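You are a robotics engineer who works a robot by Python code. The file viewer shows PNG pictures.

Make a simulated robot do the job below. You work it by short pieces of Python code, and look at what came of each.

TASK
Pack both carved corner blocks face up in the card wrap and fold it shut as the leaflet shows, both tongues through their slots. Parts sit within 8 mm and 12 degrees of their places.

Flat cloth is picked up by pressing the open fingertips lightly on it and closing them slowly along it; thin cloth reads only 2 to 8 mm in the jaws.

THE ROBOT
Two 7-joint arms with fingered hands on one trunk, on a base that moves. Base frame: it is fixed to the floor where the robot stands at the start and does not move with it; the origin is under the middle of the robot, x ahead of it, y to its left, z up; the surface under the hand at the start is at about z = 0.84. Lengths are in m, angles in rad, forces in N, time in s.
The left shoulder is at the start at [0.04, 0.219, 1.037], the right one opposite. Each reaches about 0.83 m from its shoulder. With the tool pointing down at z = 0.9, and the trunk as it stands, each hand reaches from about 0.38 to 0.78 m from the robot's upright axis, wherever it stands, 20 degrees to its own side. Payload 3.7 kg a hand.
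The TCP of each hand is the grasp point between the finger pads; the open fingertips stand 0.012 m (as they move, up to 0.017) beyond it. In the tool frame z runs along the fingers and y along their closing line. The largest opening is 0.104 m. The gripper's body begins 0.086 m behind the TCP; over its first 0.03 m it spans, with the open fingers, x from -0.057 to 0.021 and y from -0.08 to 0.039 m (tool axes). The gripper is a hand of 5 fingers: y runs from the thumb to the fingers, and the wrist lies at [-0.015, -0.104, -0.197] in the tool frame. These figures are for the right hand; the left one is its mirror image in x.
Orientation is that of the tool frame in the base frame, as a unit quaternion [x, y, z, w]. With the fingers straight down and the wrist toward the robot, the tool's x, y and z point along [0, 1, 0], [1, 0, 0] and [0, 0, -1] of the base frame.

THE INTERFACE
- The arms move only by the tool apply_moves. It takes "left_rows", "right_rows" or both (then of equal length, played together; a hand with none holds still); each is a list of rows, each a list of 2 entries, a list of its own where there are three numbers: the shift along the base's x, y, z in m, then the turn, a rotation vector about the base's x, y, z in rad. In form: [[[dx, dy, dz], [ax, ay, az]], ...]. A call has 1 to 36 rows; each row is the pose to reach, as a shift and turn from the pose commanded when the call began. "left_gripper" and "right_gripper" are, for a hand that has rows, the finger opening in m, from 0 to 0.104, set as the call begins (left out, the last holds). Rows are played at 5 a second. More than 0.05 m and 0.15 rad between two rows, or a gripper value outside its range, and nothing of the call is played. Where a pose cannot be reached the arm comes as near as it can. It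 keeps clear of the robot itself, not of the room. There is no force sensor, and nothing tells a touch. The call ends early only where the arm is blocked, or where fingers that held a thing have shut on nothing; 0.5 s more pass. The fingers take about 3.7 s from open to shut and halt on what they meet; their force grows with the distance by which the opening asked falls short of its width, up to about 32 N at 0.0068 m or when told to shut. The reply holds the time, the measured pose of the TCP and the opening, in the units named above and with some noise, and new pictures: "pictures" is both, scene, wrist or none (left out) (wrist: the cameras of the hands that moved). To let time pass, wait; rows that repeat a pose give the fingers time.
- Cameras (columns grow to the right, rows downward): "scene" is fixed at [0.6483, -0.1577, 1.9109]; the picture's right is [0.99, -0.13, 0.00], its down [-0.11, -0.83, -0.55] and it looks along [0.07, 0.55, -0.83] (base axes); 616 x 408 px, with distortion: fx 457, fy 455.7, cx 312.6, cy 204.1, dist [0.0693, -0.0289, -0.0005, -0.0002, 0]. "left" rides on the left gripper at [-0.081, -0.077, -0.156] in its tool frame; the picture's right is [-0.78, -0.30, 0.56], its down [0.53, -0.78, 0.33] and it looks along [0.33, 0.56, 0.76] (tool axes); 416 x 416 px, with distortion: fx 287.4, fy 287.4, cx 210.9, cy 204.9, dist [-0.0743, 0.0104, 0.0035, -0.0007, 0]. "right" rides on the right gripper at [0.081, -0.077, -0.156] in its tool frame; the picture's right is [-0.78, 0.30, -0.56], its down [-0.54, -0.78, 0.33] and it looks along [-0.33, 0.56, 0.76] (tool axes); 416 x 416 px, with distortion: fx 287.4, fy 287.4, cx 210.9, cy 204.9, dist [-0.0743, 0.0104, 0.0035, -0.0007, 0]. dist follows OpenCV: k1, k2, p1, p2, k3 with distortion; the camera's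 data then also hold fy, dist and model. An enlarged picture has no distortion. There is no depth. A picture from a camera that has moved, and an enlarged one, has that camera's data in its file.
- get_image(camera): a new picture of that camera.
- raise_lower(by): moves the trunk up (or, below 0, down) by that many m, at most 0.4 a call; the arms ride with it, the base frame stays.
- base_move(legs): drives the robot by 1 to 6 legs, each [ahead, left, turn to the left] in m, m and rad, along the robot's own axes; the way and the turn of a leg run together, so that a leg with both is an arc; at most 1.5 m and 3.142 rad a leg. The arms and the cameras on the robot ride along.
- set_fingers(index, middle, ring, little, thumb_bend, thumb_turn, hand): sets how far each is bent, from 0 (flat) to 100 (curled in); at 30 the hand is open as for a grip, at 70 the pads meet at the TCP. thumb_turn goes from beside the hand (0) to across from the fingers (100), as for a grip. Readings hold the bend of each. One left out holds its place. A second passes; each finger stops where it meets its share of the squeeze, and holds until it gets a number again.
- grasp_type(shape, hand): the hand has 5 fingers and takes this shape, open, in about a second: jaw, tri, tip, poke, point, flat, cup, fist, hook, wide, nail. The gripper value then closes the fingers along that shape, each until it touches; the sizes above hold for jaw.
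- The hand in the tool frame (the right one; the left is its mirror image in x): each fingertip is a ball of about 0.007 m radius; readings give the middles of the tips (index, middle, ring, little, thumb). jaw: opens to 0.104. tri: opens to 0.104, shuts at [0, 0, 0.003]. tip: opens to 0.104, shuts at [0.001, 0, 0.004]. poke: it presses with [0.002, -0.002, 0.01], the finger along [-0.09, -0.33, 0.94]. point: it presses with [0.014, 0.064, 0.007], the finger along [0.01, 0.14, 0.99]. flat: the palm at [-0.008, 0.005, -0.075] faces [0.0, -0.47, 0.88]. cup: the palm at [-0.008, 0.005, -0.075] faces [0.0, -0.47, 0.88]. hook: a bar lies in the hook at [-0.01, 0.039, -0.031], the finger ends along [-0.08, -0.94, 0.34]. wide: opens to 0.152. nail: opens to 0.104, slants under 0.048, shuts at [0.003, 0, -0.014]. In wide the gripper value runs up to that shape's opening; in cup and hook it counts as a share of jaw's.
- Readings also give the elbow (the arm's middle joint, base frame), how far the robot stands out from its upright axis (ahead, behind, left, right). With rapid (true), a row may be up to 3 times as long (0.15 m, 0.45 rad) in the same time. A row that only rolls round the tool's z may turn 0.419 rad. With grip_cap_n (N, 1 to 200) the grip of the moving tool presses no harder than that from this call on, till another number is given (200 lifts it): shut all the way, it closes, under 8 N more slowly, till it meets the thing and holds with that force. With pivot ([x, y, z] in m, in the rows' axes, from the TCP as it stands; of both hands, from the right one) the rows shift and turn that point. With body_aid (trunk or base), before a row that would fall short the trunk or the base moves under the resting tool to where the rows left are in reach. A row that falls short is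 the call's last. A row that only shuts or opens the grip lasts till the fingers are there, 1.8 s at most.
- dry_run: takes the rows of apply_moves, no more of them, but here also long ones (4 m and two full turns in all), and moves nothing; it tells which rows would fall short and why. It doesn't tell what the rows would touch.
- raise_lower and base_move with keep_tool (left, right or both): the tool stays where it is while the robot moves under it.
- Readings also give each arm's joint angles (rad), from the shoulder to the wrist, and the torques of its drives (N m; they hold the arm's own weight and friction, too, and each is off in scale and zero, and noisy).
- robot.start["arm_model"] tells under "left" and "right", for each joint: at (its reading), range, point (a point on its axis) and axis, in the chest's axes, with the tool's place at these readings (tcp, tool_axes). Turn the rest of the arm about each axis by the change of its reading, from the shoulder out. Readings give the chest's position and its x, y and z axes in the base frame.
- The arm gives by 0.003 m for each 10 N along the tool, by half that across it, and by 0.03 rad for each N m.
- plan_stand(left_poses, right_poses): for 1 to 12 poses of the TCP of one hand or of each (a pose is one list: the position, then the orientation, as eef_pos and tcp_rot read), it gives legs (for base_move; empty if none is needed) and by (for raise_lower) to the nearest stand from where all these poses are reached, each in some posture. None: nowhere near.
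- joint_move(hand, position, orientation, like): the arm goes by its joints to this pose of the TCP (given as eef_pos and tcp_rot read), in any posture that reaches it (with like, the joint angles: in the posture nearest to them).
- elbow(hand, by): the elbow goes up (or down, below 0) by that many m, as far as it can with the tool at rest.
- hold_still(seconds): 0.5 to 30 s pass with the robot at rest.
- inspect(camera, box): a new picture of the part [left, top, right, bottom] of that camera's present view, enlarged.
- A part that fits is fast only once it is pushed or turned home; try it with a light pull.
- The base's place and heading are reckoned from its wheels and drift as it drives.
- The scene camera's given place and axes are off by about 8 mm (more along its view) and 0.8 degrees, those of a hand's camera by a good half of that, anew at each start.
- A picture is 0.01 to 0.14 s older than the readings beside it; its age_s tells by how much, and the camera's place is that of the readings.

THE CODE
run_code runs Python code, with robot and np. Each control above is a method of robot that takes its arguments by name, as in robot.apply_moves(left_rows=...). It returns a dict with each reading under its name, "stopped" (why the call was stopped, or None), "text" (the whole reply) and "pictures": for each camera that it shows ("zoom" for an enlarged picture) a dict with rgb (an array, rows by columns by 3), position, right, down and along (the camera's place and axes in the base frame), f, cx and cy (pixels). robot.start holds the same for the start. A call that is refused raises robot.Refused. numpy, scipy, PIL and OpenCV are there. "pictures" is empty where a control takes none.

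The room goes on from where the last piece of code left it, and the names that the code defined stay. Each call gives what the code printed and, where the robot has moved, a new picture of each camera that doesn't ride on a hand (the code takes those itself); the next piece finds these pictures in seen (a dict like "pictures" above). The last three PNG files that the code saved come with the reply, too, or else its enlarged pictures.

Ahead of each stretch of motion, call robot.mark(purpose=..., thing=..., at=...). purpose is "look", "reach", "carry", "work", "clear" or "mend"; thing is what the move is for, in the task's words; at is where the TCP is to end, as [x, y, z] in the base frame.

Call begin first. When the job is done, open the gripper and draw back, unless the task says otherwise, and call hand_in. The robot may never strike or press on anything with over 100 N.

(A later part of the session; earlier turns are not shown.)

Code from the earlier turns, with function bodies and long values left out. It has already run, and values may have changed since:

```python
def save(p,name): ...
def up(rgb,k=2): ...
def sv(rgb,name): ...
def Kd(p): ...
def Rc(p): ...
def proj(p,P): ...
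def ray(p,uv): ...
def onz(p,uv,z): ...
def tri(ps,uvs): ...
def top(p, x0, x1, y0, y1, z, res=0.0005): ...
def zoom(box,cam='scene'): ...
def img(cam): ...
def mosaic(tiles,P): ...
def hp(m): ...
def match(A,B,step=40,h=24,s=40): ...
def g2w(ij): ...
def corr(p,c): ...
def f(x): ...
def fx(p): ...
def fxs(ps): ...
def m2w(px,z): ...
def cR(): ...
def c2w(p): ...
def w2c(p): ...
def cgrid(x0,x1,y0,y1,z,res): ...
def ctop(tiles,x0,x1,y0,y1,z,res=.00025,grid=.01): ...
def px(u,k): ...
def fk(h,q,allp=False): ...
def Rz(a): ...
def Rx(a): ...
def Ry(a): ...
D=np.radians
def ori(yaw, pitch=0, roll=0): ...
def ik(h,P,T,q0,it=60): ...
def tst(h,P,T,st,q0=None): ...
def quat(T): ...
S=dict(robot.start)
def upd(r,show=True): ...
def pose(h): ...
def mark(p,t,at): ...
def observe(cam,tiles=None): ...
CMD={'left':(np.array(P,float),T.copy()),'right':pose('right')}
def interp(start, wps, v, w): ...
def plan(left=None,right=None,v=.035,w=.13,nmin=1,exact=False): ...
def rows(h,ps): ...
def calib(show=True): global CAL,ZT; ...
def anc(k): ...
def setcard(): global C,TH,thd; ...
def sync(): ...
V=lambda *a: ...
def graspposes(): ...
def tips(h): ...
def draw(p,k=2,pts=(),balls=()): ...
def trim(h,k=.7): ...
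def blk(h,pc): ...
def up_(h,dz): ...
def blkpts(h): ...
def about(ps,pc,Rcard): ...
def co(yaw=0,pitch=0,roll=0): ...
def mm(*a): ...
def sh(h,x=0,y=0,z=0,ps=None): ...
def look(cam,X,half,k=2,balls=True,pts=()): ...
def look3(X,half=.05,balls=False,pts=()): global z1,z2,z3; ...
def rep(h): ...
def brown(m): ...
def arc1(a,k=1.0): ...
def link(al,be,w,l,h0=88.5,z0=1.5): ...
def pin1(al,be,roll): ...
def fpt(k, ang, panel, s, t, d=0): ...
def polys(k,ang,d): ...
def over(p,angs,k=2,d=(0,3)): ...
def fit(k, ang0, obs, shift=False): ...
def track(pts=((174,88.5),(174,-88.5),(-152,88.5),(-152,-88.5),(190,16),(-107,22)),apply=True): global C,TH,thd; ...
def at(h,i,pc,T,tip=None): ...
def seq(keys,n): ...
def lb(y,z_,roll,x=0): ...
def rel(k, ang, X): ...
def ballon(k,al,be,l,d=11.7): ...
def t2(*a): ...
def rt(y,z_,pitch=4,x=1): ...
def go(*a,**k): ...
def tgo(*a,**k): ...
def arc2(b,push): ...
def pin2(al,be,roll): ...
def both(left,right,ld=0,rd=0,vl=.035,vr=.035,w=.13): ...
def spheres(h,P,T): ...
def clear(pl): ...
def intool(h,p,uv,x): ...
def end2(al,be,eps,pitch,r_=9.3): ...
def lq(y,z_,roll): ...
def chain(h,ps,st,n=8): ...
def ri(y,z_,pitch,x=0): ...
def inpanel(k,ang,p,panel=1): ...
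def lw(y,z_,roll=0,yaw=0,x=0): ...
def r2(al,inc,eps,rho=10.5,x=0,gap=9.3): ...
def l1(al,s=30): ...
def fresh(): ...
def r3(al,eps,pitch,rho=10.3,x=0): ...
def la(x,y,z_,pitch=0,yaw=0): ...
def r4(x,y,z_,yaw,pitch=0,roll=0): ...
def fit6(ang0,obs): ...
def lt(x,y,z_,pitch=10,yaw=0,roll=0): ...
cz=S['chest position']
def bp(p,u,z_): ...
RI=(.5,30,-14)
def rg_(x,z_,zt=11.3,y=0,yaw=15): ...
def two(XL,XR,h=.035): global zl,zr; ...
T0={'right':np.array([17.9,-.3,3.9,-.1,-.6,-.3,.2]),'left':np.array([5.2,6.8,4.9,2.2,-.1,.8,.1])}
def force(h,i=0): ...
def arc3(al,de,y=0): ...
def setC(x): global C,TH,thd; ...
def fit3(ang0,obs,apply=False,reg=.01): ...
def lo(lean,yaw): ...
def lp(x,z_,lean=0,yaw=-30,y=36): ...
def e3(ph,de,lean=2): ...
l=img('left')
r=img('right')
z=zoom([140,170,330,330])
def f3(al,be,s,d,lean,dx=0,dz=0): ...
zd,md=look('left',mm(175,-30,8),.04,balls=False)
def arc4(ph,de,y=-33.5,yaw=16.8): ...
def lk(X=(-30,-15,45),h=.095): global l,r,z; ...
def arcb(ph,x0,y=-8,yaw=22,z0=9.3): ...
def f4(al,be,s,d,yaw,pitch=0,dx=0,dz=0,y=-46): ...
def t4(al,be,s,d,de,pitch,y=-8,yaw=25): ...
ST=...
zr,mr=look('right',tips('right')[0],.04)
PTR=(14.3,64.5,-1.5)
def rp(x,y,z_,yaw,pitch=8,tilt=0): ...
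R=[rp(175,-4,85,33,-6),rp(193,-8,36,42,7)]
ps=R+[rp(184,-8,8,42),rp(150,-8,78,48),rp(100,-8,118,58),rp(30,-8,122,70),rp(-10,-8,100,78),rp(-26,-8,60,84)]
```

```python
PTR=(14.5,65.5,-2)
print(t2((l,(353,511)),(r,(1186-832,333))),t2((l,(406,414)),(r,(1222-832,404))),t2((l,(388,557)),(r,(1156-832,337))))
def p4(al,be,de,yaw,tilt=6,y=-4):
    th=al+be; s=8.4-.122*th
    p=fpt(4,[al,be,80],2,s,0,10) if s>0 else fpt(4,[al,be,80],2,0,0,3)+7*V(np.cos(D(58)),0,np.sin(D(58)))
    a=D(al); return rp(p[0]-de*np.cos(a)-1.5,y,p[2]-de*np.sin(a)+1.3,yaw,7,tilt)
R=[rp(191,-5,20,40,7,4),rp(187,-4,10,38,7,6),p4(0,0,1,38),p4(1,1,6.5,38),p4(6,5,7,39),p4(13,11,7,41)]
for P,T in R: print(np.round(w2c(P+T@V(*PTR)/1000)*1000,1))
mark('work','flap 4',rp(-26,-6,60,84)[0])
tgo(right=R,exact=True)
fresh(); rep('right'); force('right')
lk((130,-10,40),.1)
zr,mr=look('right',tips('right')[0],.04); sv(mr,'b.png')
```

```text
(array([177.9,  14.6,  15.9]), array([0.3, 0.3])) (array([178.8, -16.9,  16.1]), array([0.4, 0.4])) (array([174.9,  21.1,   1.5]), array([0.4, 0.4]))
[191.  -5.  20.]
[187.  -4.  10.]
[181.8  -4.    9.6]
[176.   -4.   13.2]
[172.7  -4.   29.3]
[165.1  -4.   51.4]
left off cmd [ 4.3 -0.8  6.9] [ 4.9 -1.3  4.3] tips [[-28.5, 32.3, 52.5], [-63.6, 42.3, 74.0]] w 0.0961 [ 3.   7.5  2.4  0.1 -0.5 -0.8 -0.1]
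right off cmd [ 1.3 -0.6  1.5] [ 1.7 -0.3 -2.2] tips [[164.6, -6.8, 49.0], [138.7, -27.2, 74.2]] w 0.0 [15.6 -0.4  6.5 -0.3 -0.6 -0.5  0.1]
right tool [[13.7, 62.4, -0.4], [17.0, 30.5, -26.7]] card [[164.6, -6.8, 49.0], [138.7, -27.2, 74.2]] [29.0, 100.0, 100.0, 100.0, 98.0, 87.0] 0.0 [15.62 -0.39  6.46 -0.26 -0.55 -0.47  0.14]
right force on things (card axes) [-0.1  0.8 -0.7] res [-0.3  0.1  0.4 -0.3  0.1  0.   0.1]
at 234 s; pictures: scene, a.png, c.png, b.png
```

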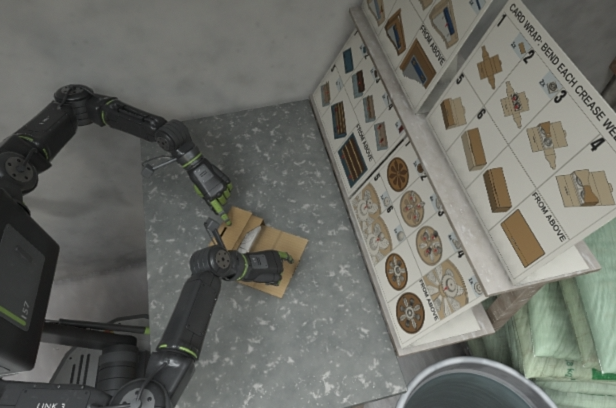

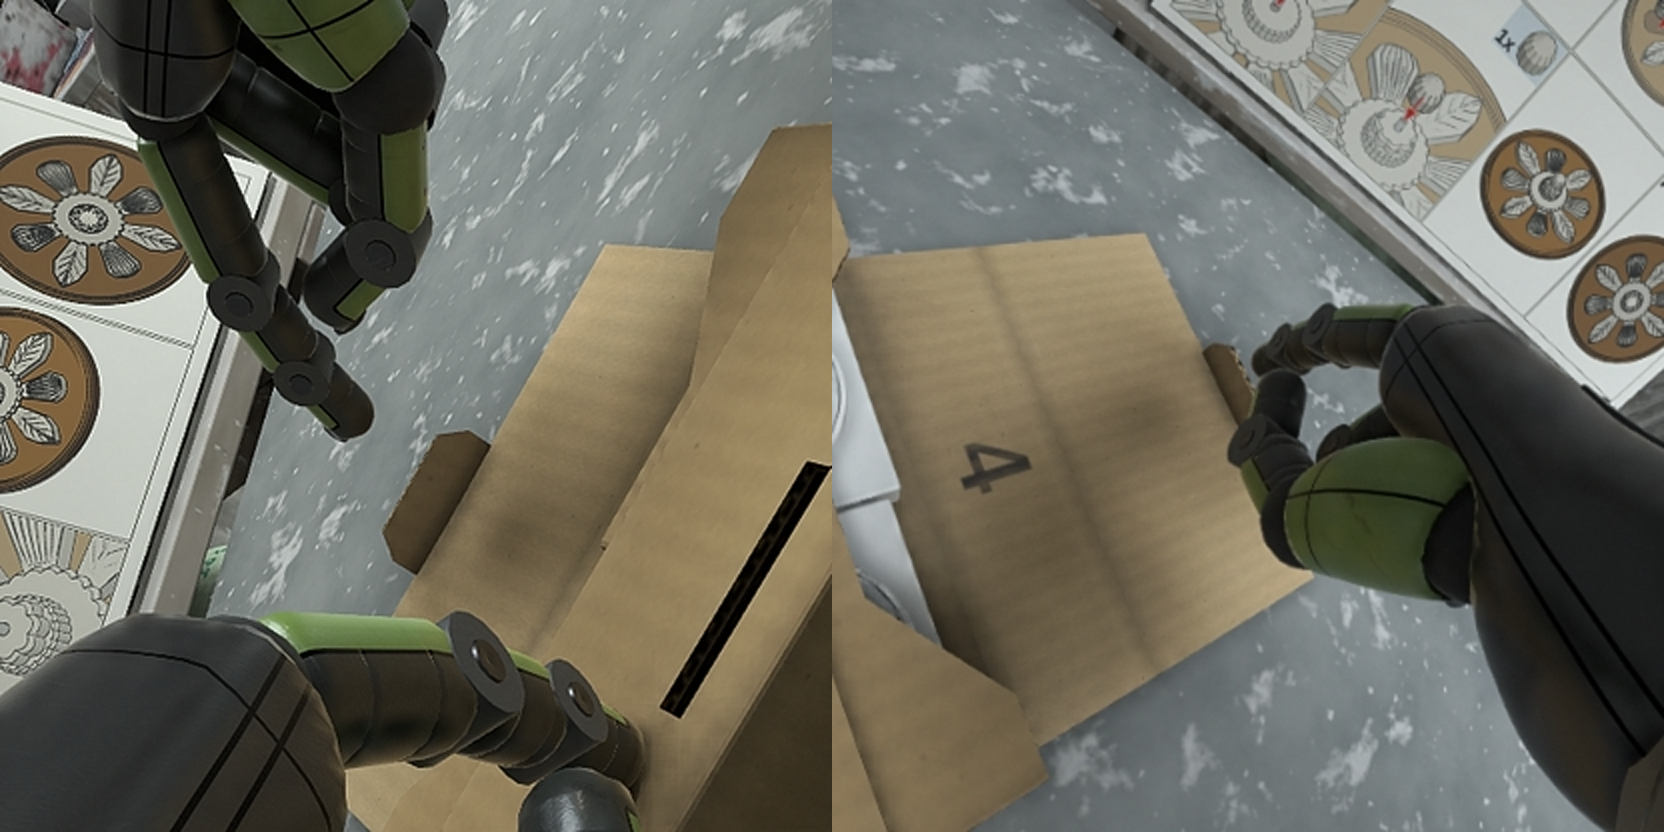

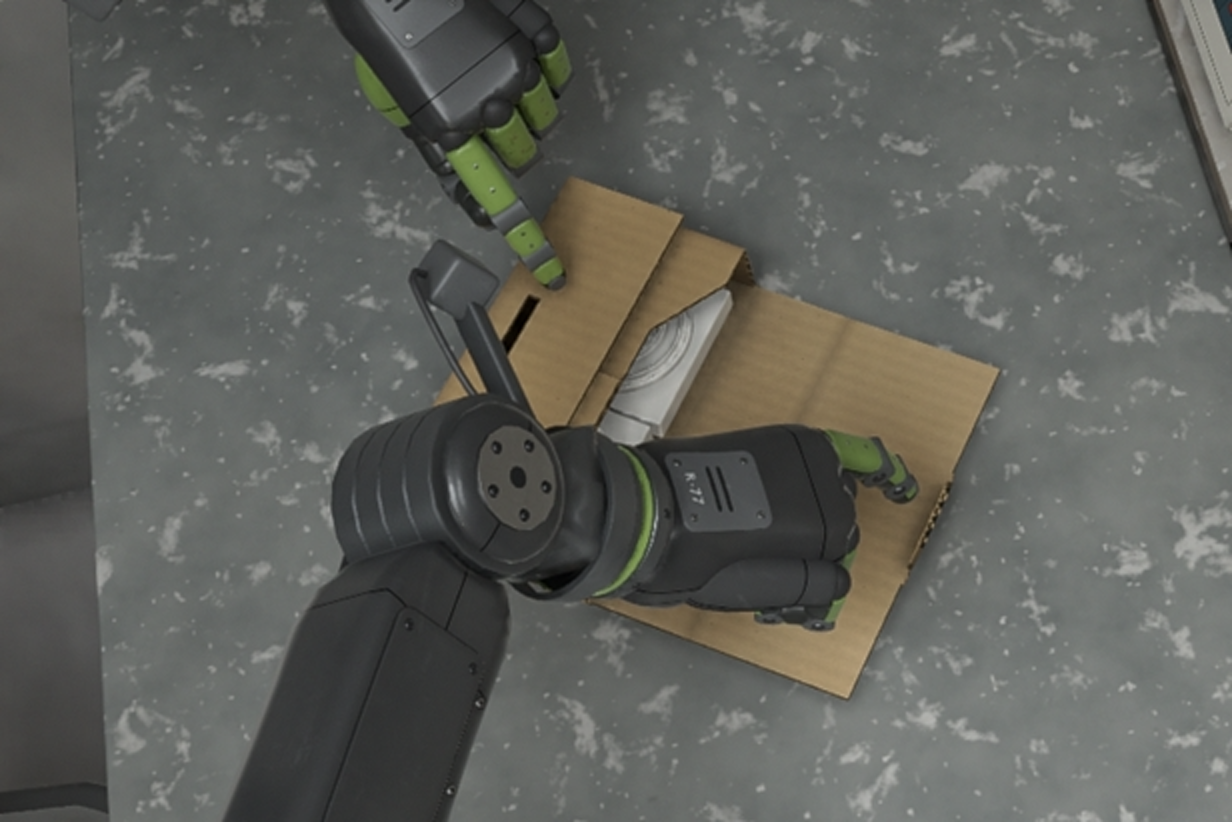

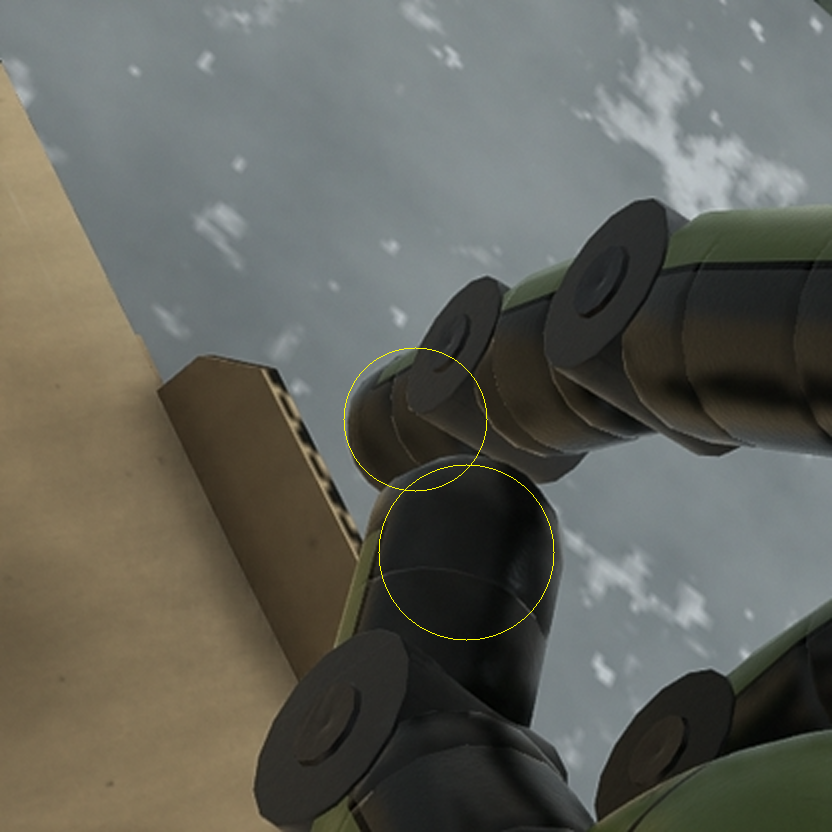

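```python
PP=(1,0,4)
def pn(x,z_,pitch,yaw=14,y=-8): return at('right',0,(x,y,z_),cR()@Ry(-D(pitch))@cR().T@co(yaw,0,0),PP)
def g4(al,be,pitch,s=11,yaw=14):
    p=fpt(4,[al,be,90-pitch-al-be+max(0,(al+be+76-90+pitch))*.4],2,s,0,1.5); return pn(p[0],p[2],pitch,yaw)
ps=[pn(175,34,-4),g4(0,0,-4),g4(15,10,-12),g4(30,14,-22),g4(48,16,-32,yaw=18)]
for P,T in ps: print(np.round(w2c(P+T@V(*PP)/1000)*1000,1))
print('\n'.join(chain('right',ps,(cz[0],cz[1],0,S['chest position'][2]),4)))
r_=go(right=ps,dry=True)
```

```text
[175.  -8.  34.]
[173.7  -8.   12.5]
[163.2  -8.   58. ]
[141.3  -8.   90.2]
[107.5  -8.  116.5]
e0 q4=0.82 min(q2)0.25 el[0.39 0.13 1.11]
e0 q4=0.80 min(q2)0.24 el[0.38 0.13 1.1 ]
e0 q4=0.75 min(q2)0.24 el[0.39 0.13 1.12]
e0 q4=0.65 min(q2)0.21 el[0.39 0.14 1.14]
e0 q4=0.66 min(q2)0.23 el[0.39 0.13 1.14]
9 rows: every row is in reach
right fingertips at the last pose, as now bent (base frame): [[0.658, 0.39, 0.931], [0.621, 0.36, 1.011], [0.617, 0.345, 1.013], [0.616, 0.332, 1.015], [0.645, 0.39, 0.97]]
at 234 s; pictures: scene
```

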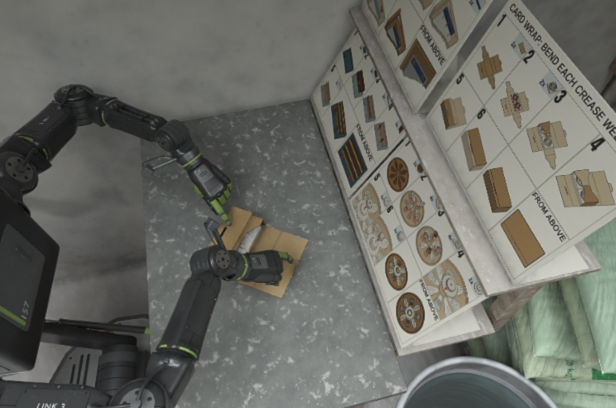

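```python
mark('mend','tongue of flap 4',pn(175,13,-4)[0])
tgo(right=[pn(150,42,0,24,-20)],v=.025)
upd(robot.grasp_type(shape='tip',hand='right'),False)
tgo(right=[pn(170,33,-3,16,-10),pn(176,24,-4)],rg=.018,nmin=13)
fresh(); rep('right'); T0['right']=np.array(S['right_joint torques'])
def lz(X,h=.04):
    global zr,zd
    zr,mr=look('right',mm(*X),h); zd,md=look('left',mm(*X),h,balls=False); sv(np.hstack([md,mr]),'a.png')
lz((175,-5,18))
```

```text
left off cmd [ 4.1 -0.5  6.8] [ 4.8 -0.9  4.2] tips [[-27.7, 32.9, 52.8], [-63.7, 42.6, 73.9]] w 0.0002 [ 3.4  7.7  2.2  0.3 -0.4 -0.6 -0. ]
right off cmd [ 2.7 -0.6  1.2] [ 1.4 -0.3 -1.5] tips [[192.6, -6.3, 22.3], [162.1, -13.2, 25.1]] w 0.0163 [17.1 -1.1  3.8 -0.3 -0.7 -0.3  0.1]
right tool [[-0.5, 14.7, 4.6], [0.4, -16.7, 3.8]] card [[192.6, -6.3, 22.3], [162.1, -13.2, 25.1]] [62.0, 93.0, 95.0, 96.0, 63.0, 100.0] 0.0163 [17.09 -1.11  3.77 -0.33 -0.66 -0.32  0.1 ]
at 239 s; pictures: scene, a.png
```

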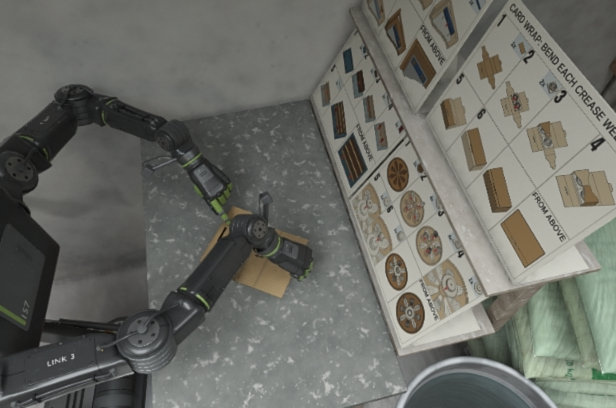

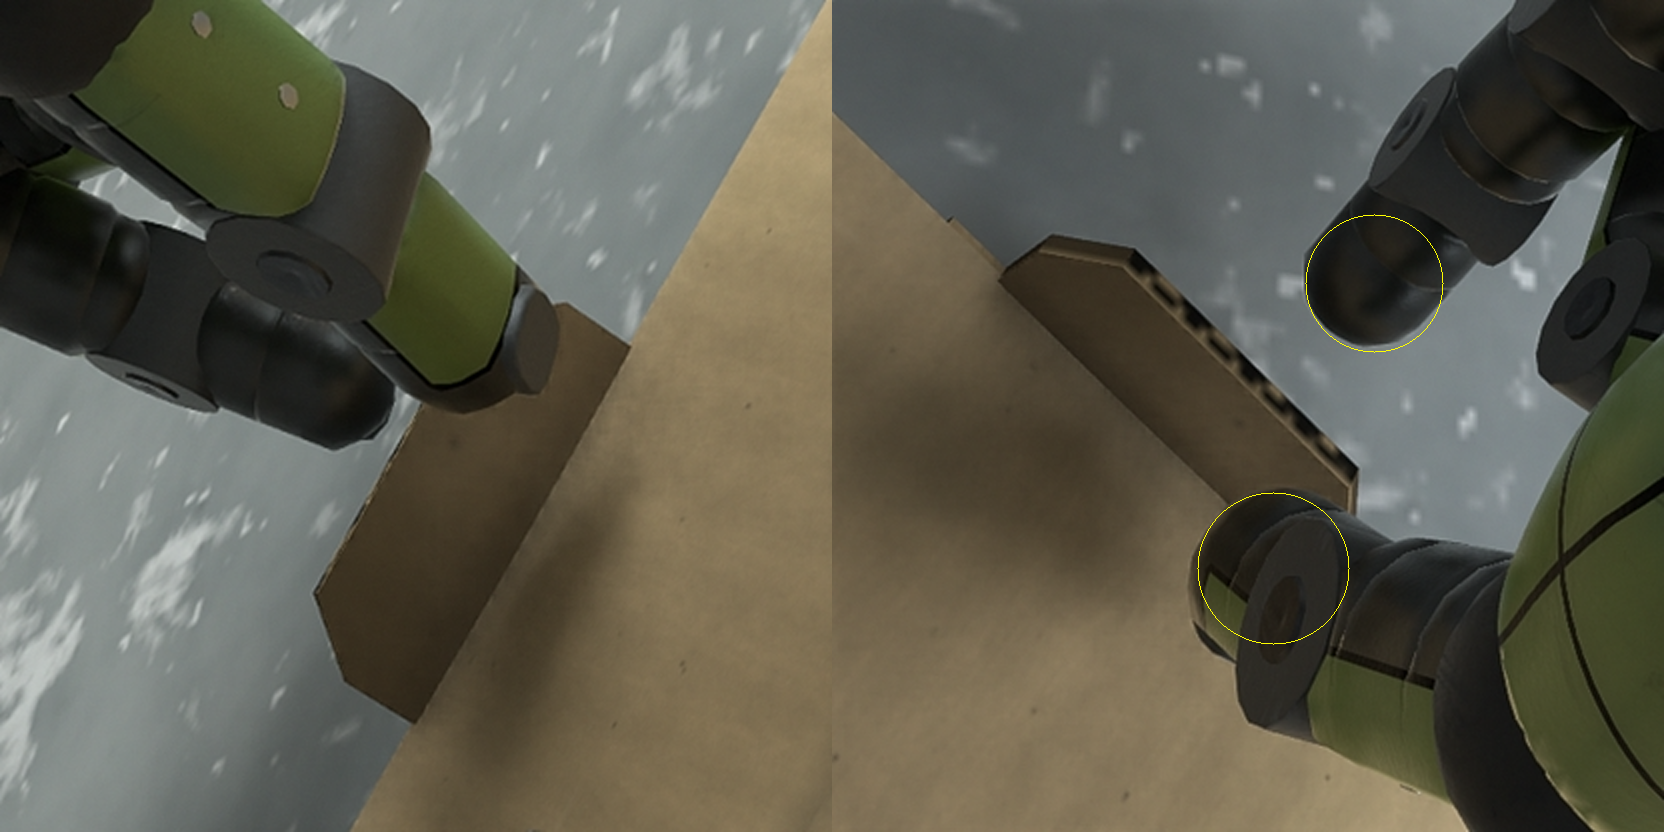

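```python
print(t2((zd,(319,597)),(zr,(1123-832,268))),t2((zd,(415,724)),(zr,(999-832,281))))
tgo(right=[pn(174,16,-5,14,-6),pn(173,11.5,-6,14,-5)],exact=True)
tgo(right=[CMD['right']],exact=True,rg=0,grip_cap_n=14)
fresh(); rep('right'); force('right')
lz((175,-5,12))
```

```text
(array([176.6,  14.5,  17.7]), array([0.7, 0.7])) (array([173. ,  20.4,   3.6]), array([0.5, 0.5]))
left off cmd [ 4.4 -1.5  6.4] [ 5.  -1.   4.6] tips [[-28.3, 32.4, 51.7], [-63.5, 42.1, 73.9]] w 0.0002 [ 3.2  7.7  2.4 -0.2 -0.4 -0.6 -0.1]
right off cmd [ 3.7 -1.3  0.3] [ 1.5 -1.  -1. ] tips [[180.4, -5.6, 10.5], [167.9, -8.2, 13.7]] w 0.0001 [17.4 -2.5  4.   0.3 -0.3 -0.4  0.1]
right tool [[0.3, 4.8, 4.1], [1.0, -8.2, 2.2]] card [[180.4, -5.6, 10.5], [167.9, -8.2, 13.7]] [69.0, 96.0, 98.0, 99.0, 69.0, 100.0] 0.0001 [17.37 -2.51  3.98  0.34 -0.3  -0.43  0.13]
right force on things (card axes) [-2.   0.2  0.9] res [ 0.2 -0.2 -0.2 -0.1  0.  -0.   0. ]
at 241 s; pictures: scene, a.png
```

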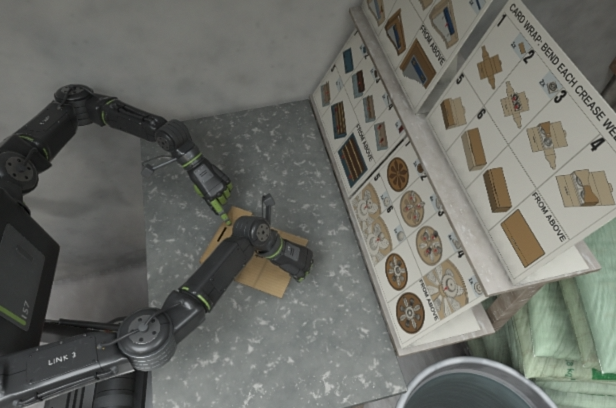

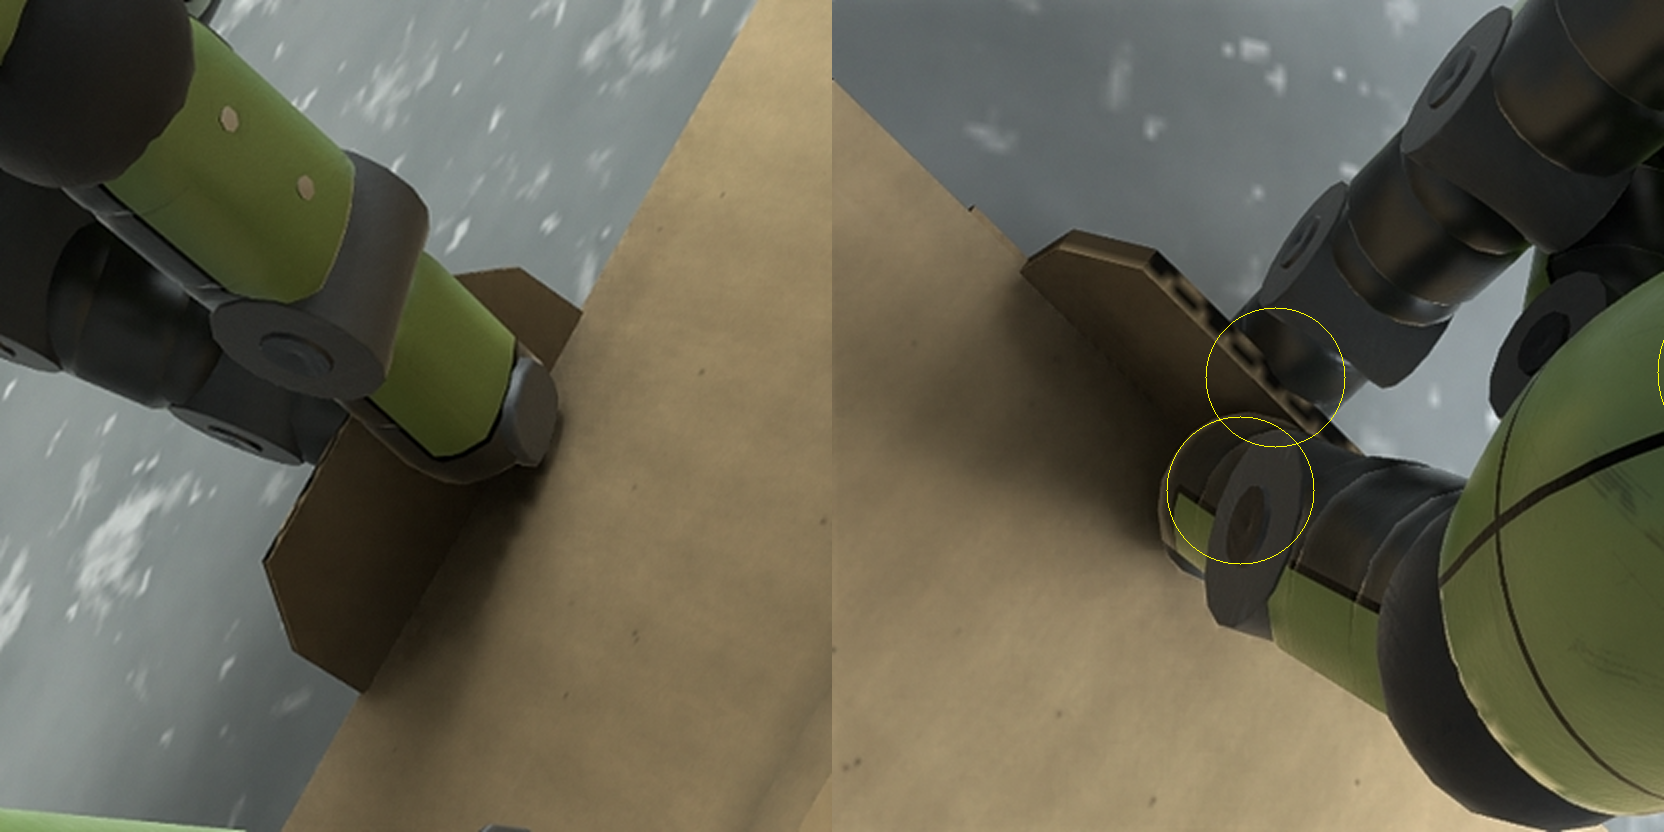

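```python
def g4(al,be,pitch,s=10,yaw=14):
    ab=95-pitch; ga=76+(ab-al-be-76)*.6
    p=fpt(4,[al,be,ga],2,s,0,1.5); return pn(p[0]-1.7,p[2]+.5,pitch,yaw,-5)
R=[g4(3,2,-6),g4(9,6,-8),g4(16,10,-11),g4(23,13,-16)]
for P,T in R: print(np.round(w2c(P+T@V(*PP)/1000)*1000,1))
mark('work','flap 4',g4(48,16,-32)[0])
tgo(right=R,exact=True)
fresh(); rep('right'); force('right')
lz(w2c(tips('right')[[0,4]].mean(0))*1000)
```

```text
[171.9  -5.   21.4]
[168.1  -5.   39.8]
[160.5  -5.   59.4]
[150.3  -5.   76.3]
  err right [ 2.7 -3.6  1.9] 0.007
left off cmd [ 4.4 -1.4  6.2] [ 5.  -0.9  4.5] tips [[-28.5, 32.8, 51.7], [-63.6, 42.2, 73.7]] w 0.0002 [ 2.8  7.4  2.4  0.2 -0.4 -0.5 -0.2]
right off cmd [ 4.1 -1.8  1.9] [2.9 0.3 0.9] tips [[158.3, -5.0, 75.6], [147.5, -8.7, 81.2]] w 0.0001 [16.4 -4.1  4.6  1.7  0.9 -0.3  0.1]
right tool [[0.6, 4.9, 4.9], [-0.2, -7.5, 2.4]] card [[158.3, -5.0, 75.6], [147.5, -8.7, 81.2]] [68.0, 100.0, 100.0, 100.0, 69.0, 100.0] 0.0001 [16.35 -4.13  4.56  1.7   0.89 -0.3   0.06]
right force on things (card axes) [-6.6  0.4  0.5] res [ 0.2  0.7 -0.2 -0.1  0.1 -0.  -0. ]
at 243 s; pictures: scene, a.png
```

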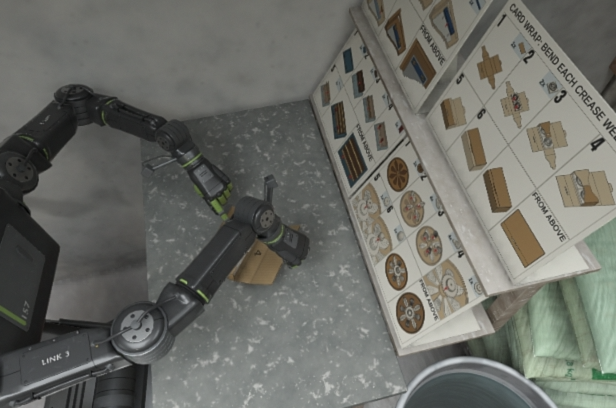

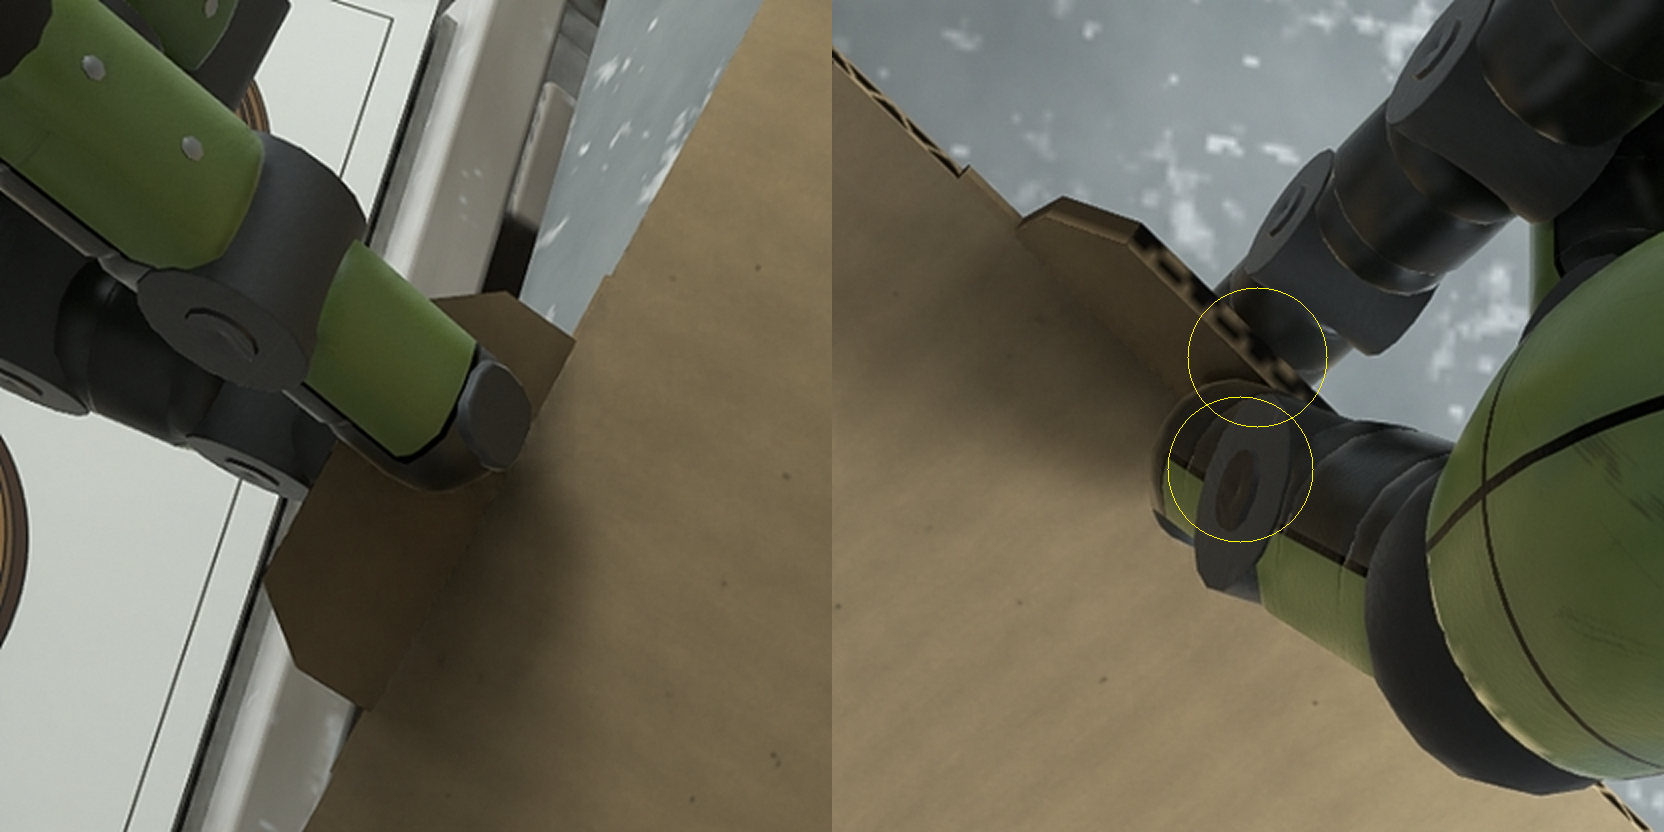

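```python
R=[g4(31,15,-21),g4(39,16,-26),g4(47,17,-31),g4(55,17,-36)]
print('\n'.join(chain('right',R,(cz[0],cz[1],0,S['chest position'][2]),4)))
r_=go(right=R,exact=True,dry=True)
if 'every row' in r_['text']:
    tgo(right=R,exact=True)
    fresh(); rep('right'); force('right')
    lk((70,-10,70),.12)
    zr,mr=look('right',tips('right')[0],.04); sv(mr,'b.png')
```

```text
e0 q4=0.67 min(q2)0.21 el[0.39 0.14 1.14]
e0 q4=0.63 min(q2)0.20 el[0.38 0.14 1.14]
e0 q4=0.60 min(q2)0.18 el[0.38 0.15 1.15]
e0 q4=0.57 min(q2)0.17 el[0.38 0.15 1.15]
4 rows: every row is in reach
right fingertips at the last pose, as now bent (base frame): [[0.59, 0.395, 0.959], [0.615, 0.369, 1.014], [0.612, 0.352, 1.018], [0.61, 0.34, 1.02], [0.582, 0.396, 0.969]]
  err right [ 2.8 -2.4  2.2] 0.003
left off cmd [2.9 0.1 6.1] [ 4.5 -1.2  4. ] tips [[-27.6, 33.8, 52.5], [-64.5, 42.7, 73.4]] w 0.096 [ 4.   7.   2.3 -0.1 -0.5 -0.6 -0. ]
right off cmd [ 3.6 -0.8  2.2] [ 2.9 -0.9  2.3] tips [[97.7, -4.7, 122.1], [87.0, -8.8, 130.5]] w 0.0001 [15.9 -2.1  3.3  0.9  0.7 -0.3  0.1]
right tool [[0.9, 5.1, 4.2], [0.2, -9.0, 3.7]] card [[97.7, -4.7, 122.1], [87.0, -8.8, 130.5]] [69.0, 100.0, 100.0, 100.0, 69.0, 100.0] 0.0001 [15.87 -2.14  3.28  0.94  0.69 -0.29  0.07]
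right force on things (card axes) [-4.8  1.1 -1.4] res [ 0.1  1.9 -1.  -0.2  0.3 -0.1 -0. ]
at 244 s; pictures: scene, a.png, c.png, b.png
```

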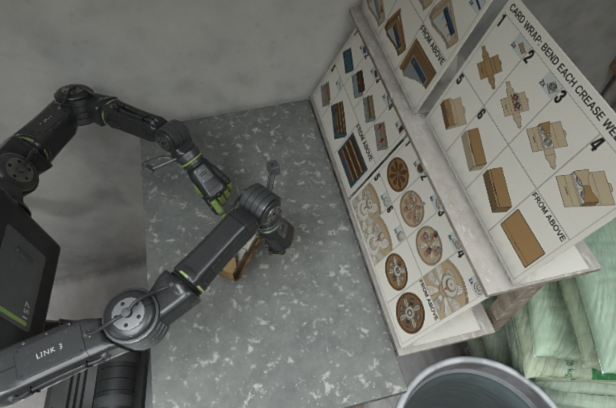

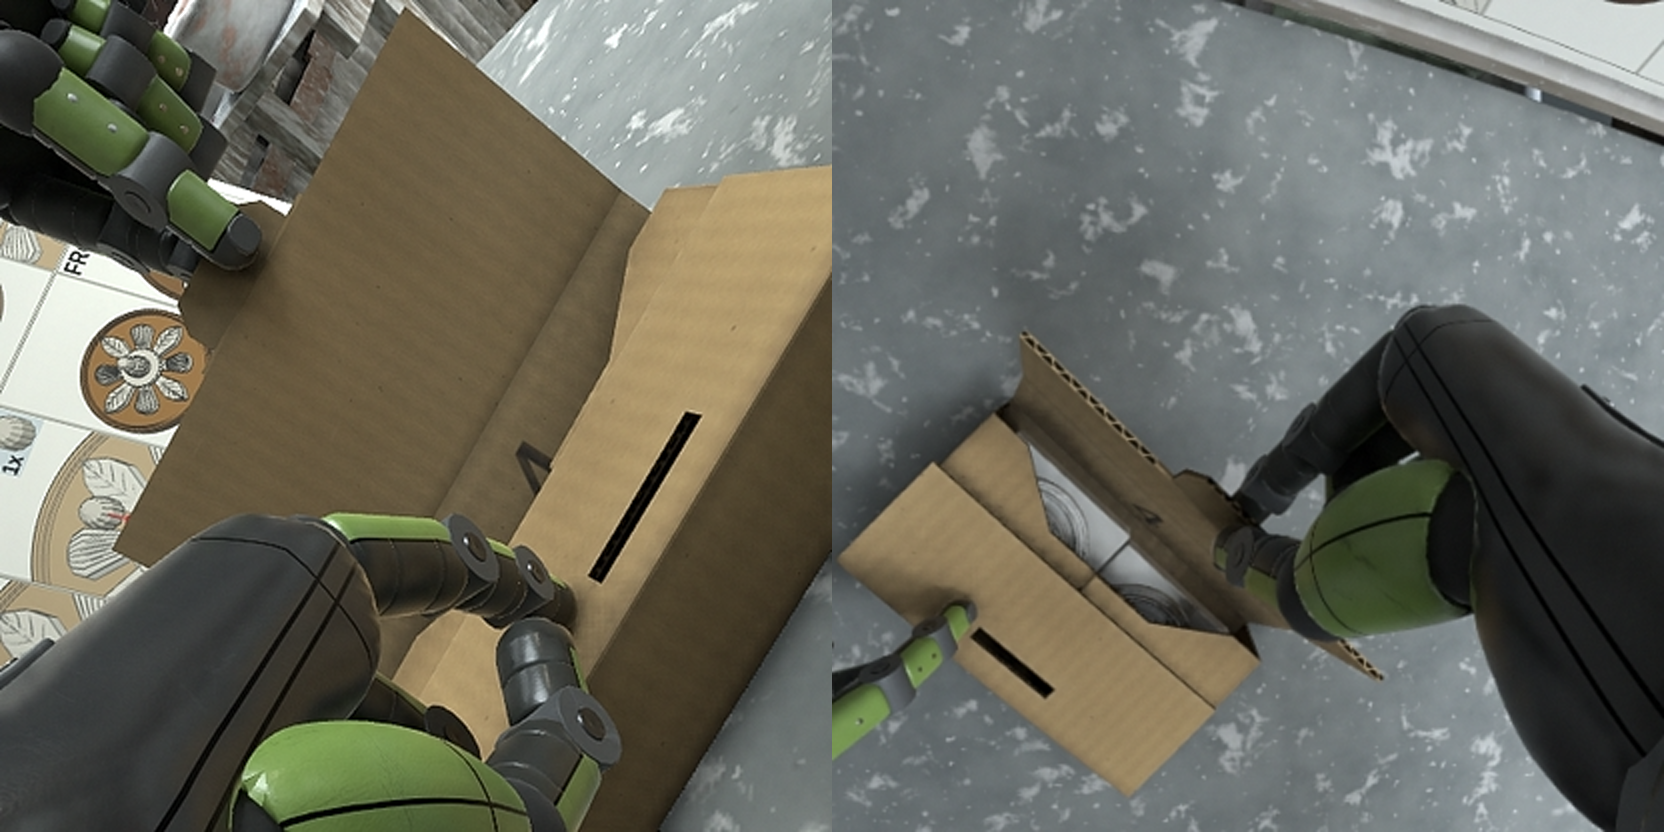

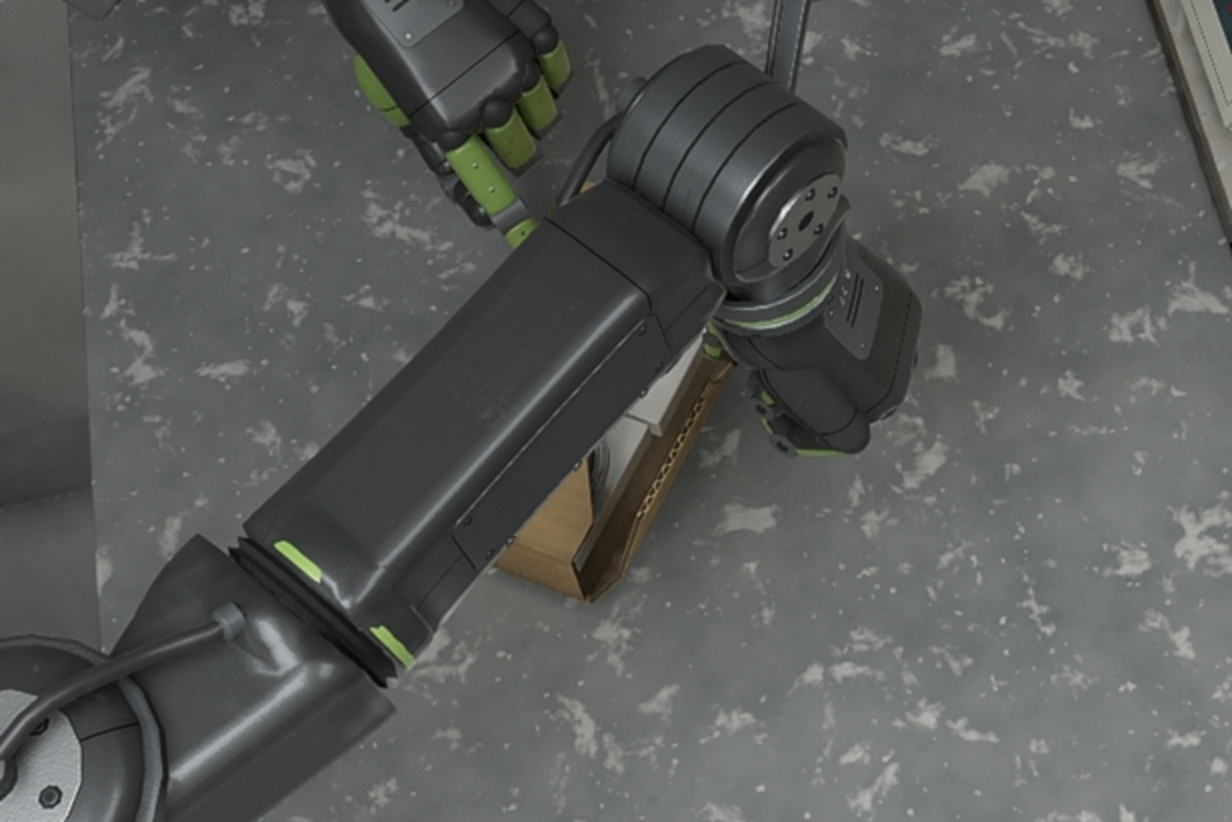

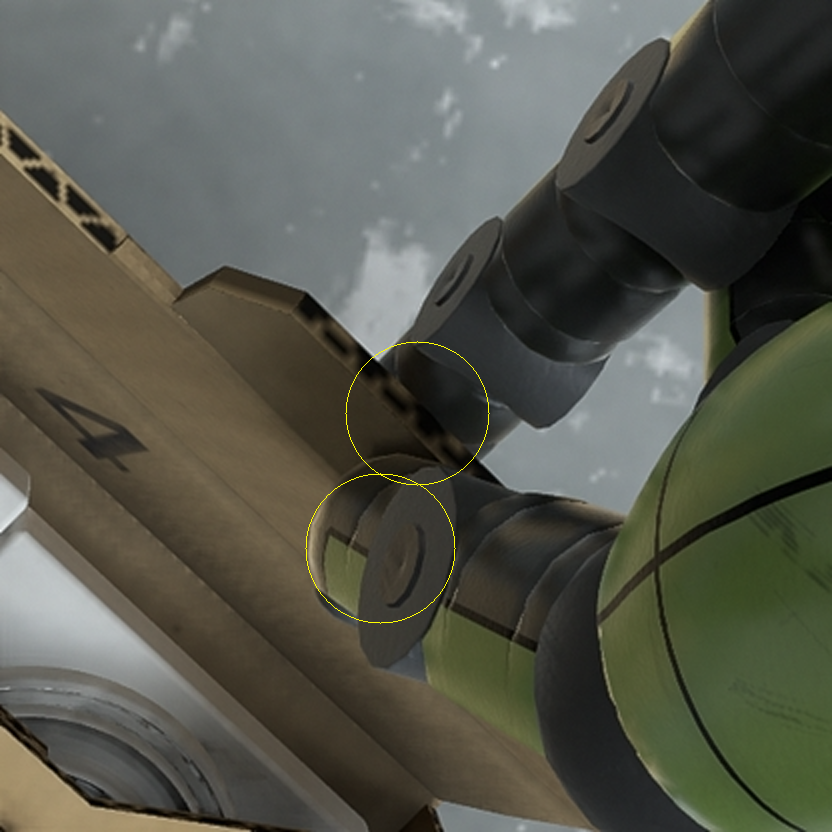

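```python
A=fit3({3:[90,90],4:[52,22,0]},[(l,(722,173),3,1,60.5,-88.5,3),(l,(686,411),3,1,19.5,-22.7,3),(l,(602,583),3,1,12.5,22.7,3),(r,(932-832,462),3,1,60.5,88.5,3),(r,(1214-832,712),3,1,60.5,-88.5,3),(r,(1130-832,797),3,1,-.5,-88.5,3),(r,(1260-832,660),2,1,-1,45.3,3),(l,(666,188),2,1,-1,45.3,3),
 (l,(405,7),4,1,78.2,-88.5,0),(l,(113,549),4,1,78.2,88.5,0),(r,(1020-832,338),4,1,78.2,88.5,0),(r,(1382-832,683),4,1,78.2,-88.5,0),(l,(622,190),4,1,0,-88.5,0),(r,(1022-832,375),4,1,0,88.5,0),(l,(178,305),4,2,15.2,16.2,0),(zr,(293,312),4,2,15.2,16.2,0)],True)
R=[pn(100,126,-33,15,-6),pn(118,126,-27,18,-12),pn(137,116,-21,22,-22),pn(153,101,-15,26,-34),pn(163,86,-10,31,-45),pn(166,72,-5,36,-52)]
mark('reach','edge of flap 4',R[-1][0])
tgo(right=[CMD['right']],exact=True,rg=.022,grip_cap_n=30)
tgo(right=R,exact=True)
fresh(); rep('right'); T0['right']=np.array(S['right_joint torques'])
lk((130,-15,45),.11)
zr,mr=look('right',mm(160,-5,55),.05); sv(mr,'b.png')
```

```text
{3: array([92.3, 87.9]), 4: array([ 60.9,  14.2, -22. ])} base [-1.8 -1.3  0.1] res [ 0.5 -0.8 -0.1 -0.9  0.3 -0.8 -0.4 -0.1  0.7 -1.2 -1.1  0.2 -0.7  1.5 -0.3 -1.8 -0.3 -1.4 -1.  -0.2 -1.  -1.3 -0.9 -1.1 -0.2 -0.6  0.2 -1.1 -0.4
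 -0.5 -0.9 -1.1]
off start [11.3 23.   0. ] thd -28.5
left off cmd [3.2 0.4 6.2] [ 4.9 -0.9  4. ] tips [[-25.7, 35.3, 52.2], [-62.2, 44.5, 73.4]] w 0.096 [ 3.   7.4  2.3  0.4 -0.4 -0.6 -0. ]
right off cmd [ 0.6 -1.6  0.6] [ 0.2 -0.6  0.3] tips [[180.8, -43.1, 72.5], [152.2, -65.4, 75.4]] w 0.0243 [16.8  0.2  5.8 -0.7 -0.6 -0.5  0.2]
right tool [[0.6, 17.5, 2.7], [-0.4, -18.9, 2.3]] card [[180.8, -43.1, 72.5], [152.2, -65.4, 75.4]] [62.0, 93.0, 95.0, 96.0, 61.0, 100.0] 0.0243 [16.75  0.2   5.8  -0.72 -0.59 -0.52  0.17]
at 247 s; pictures: scene, a.png, c.png, b.png
```

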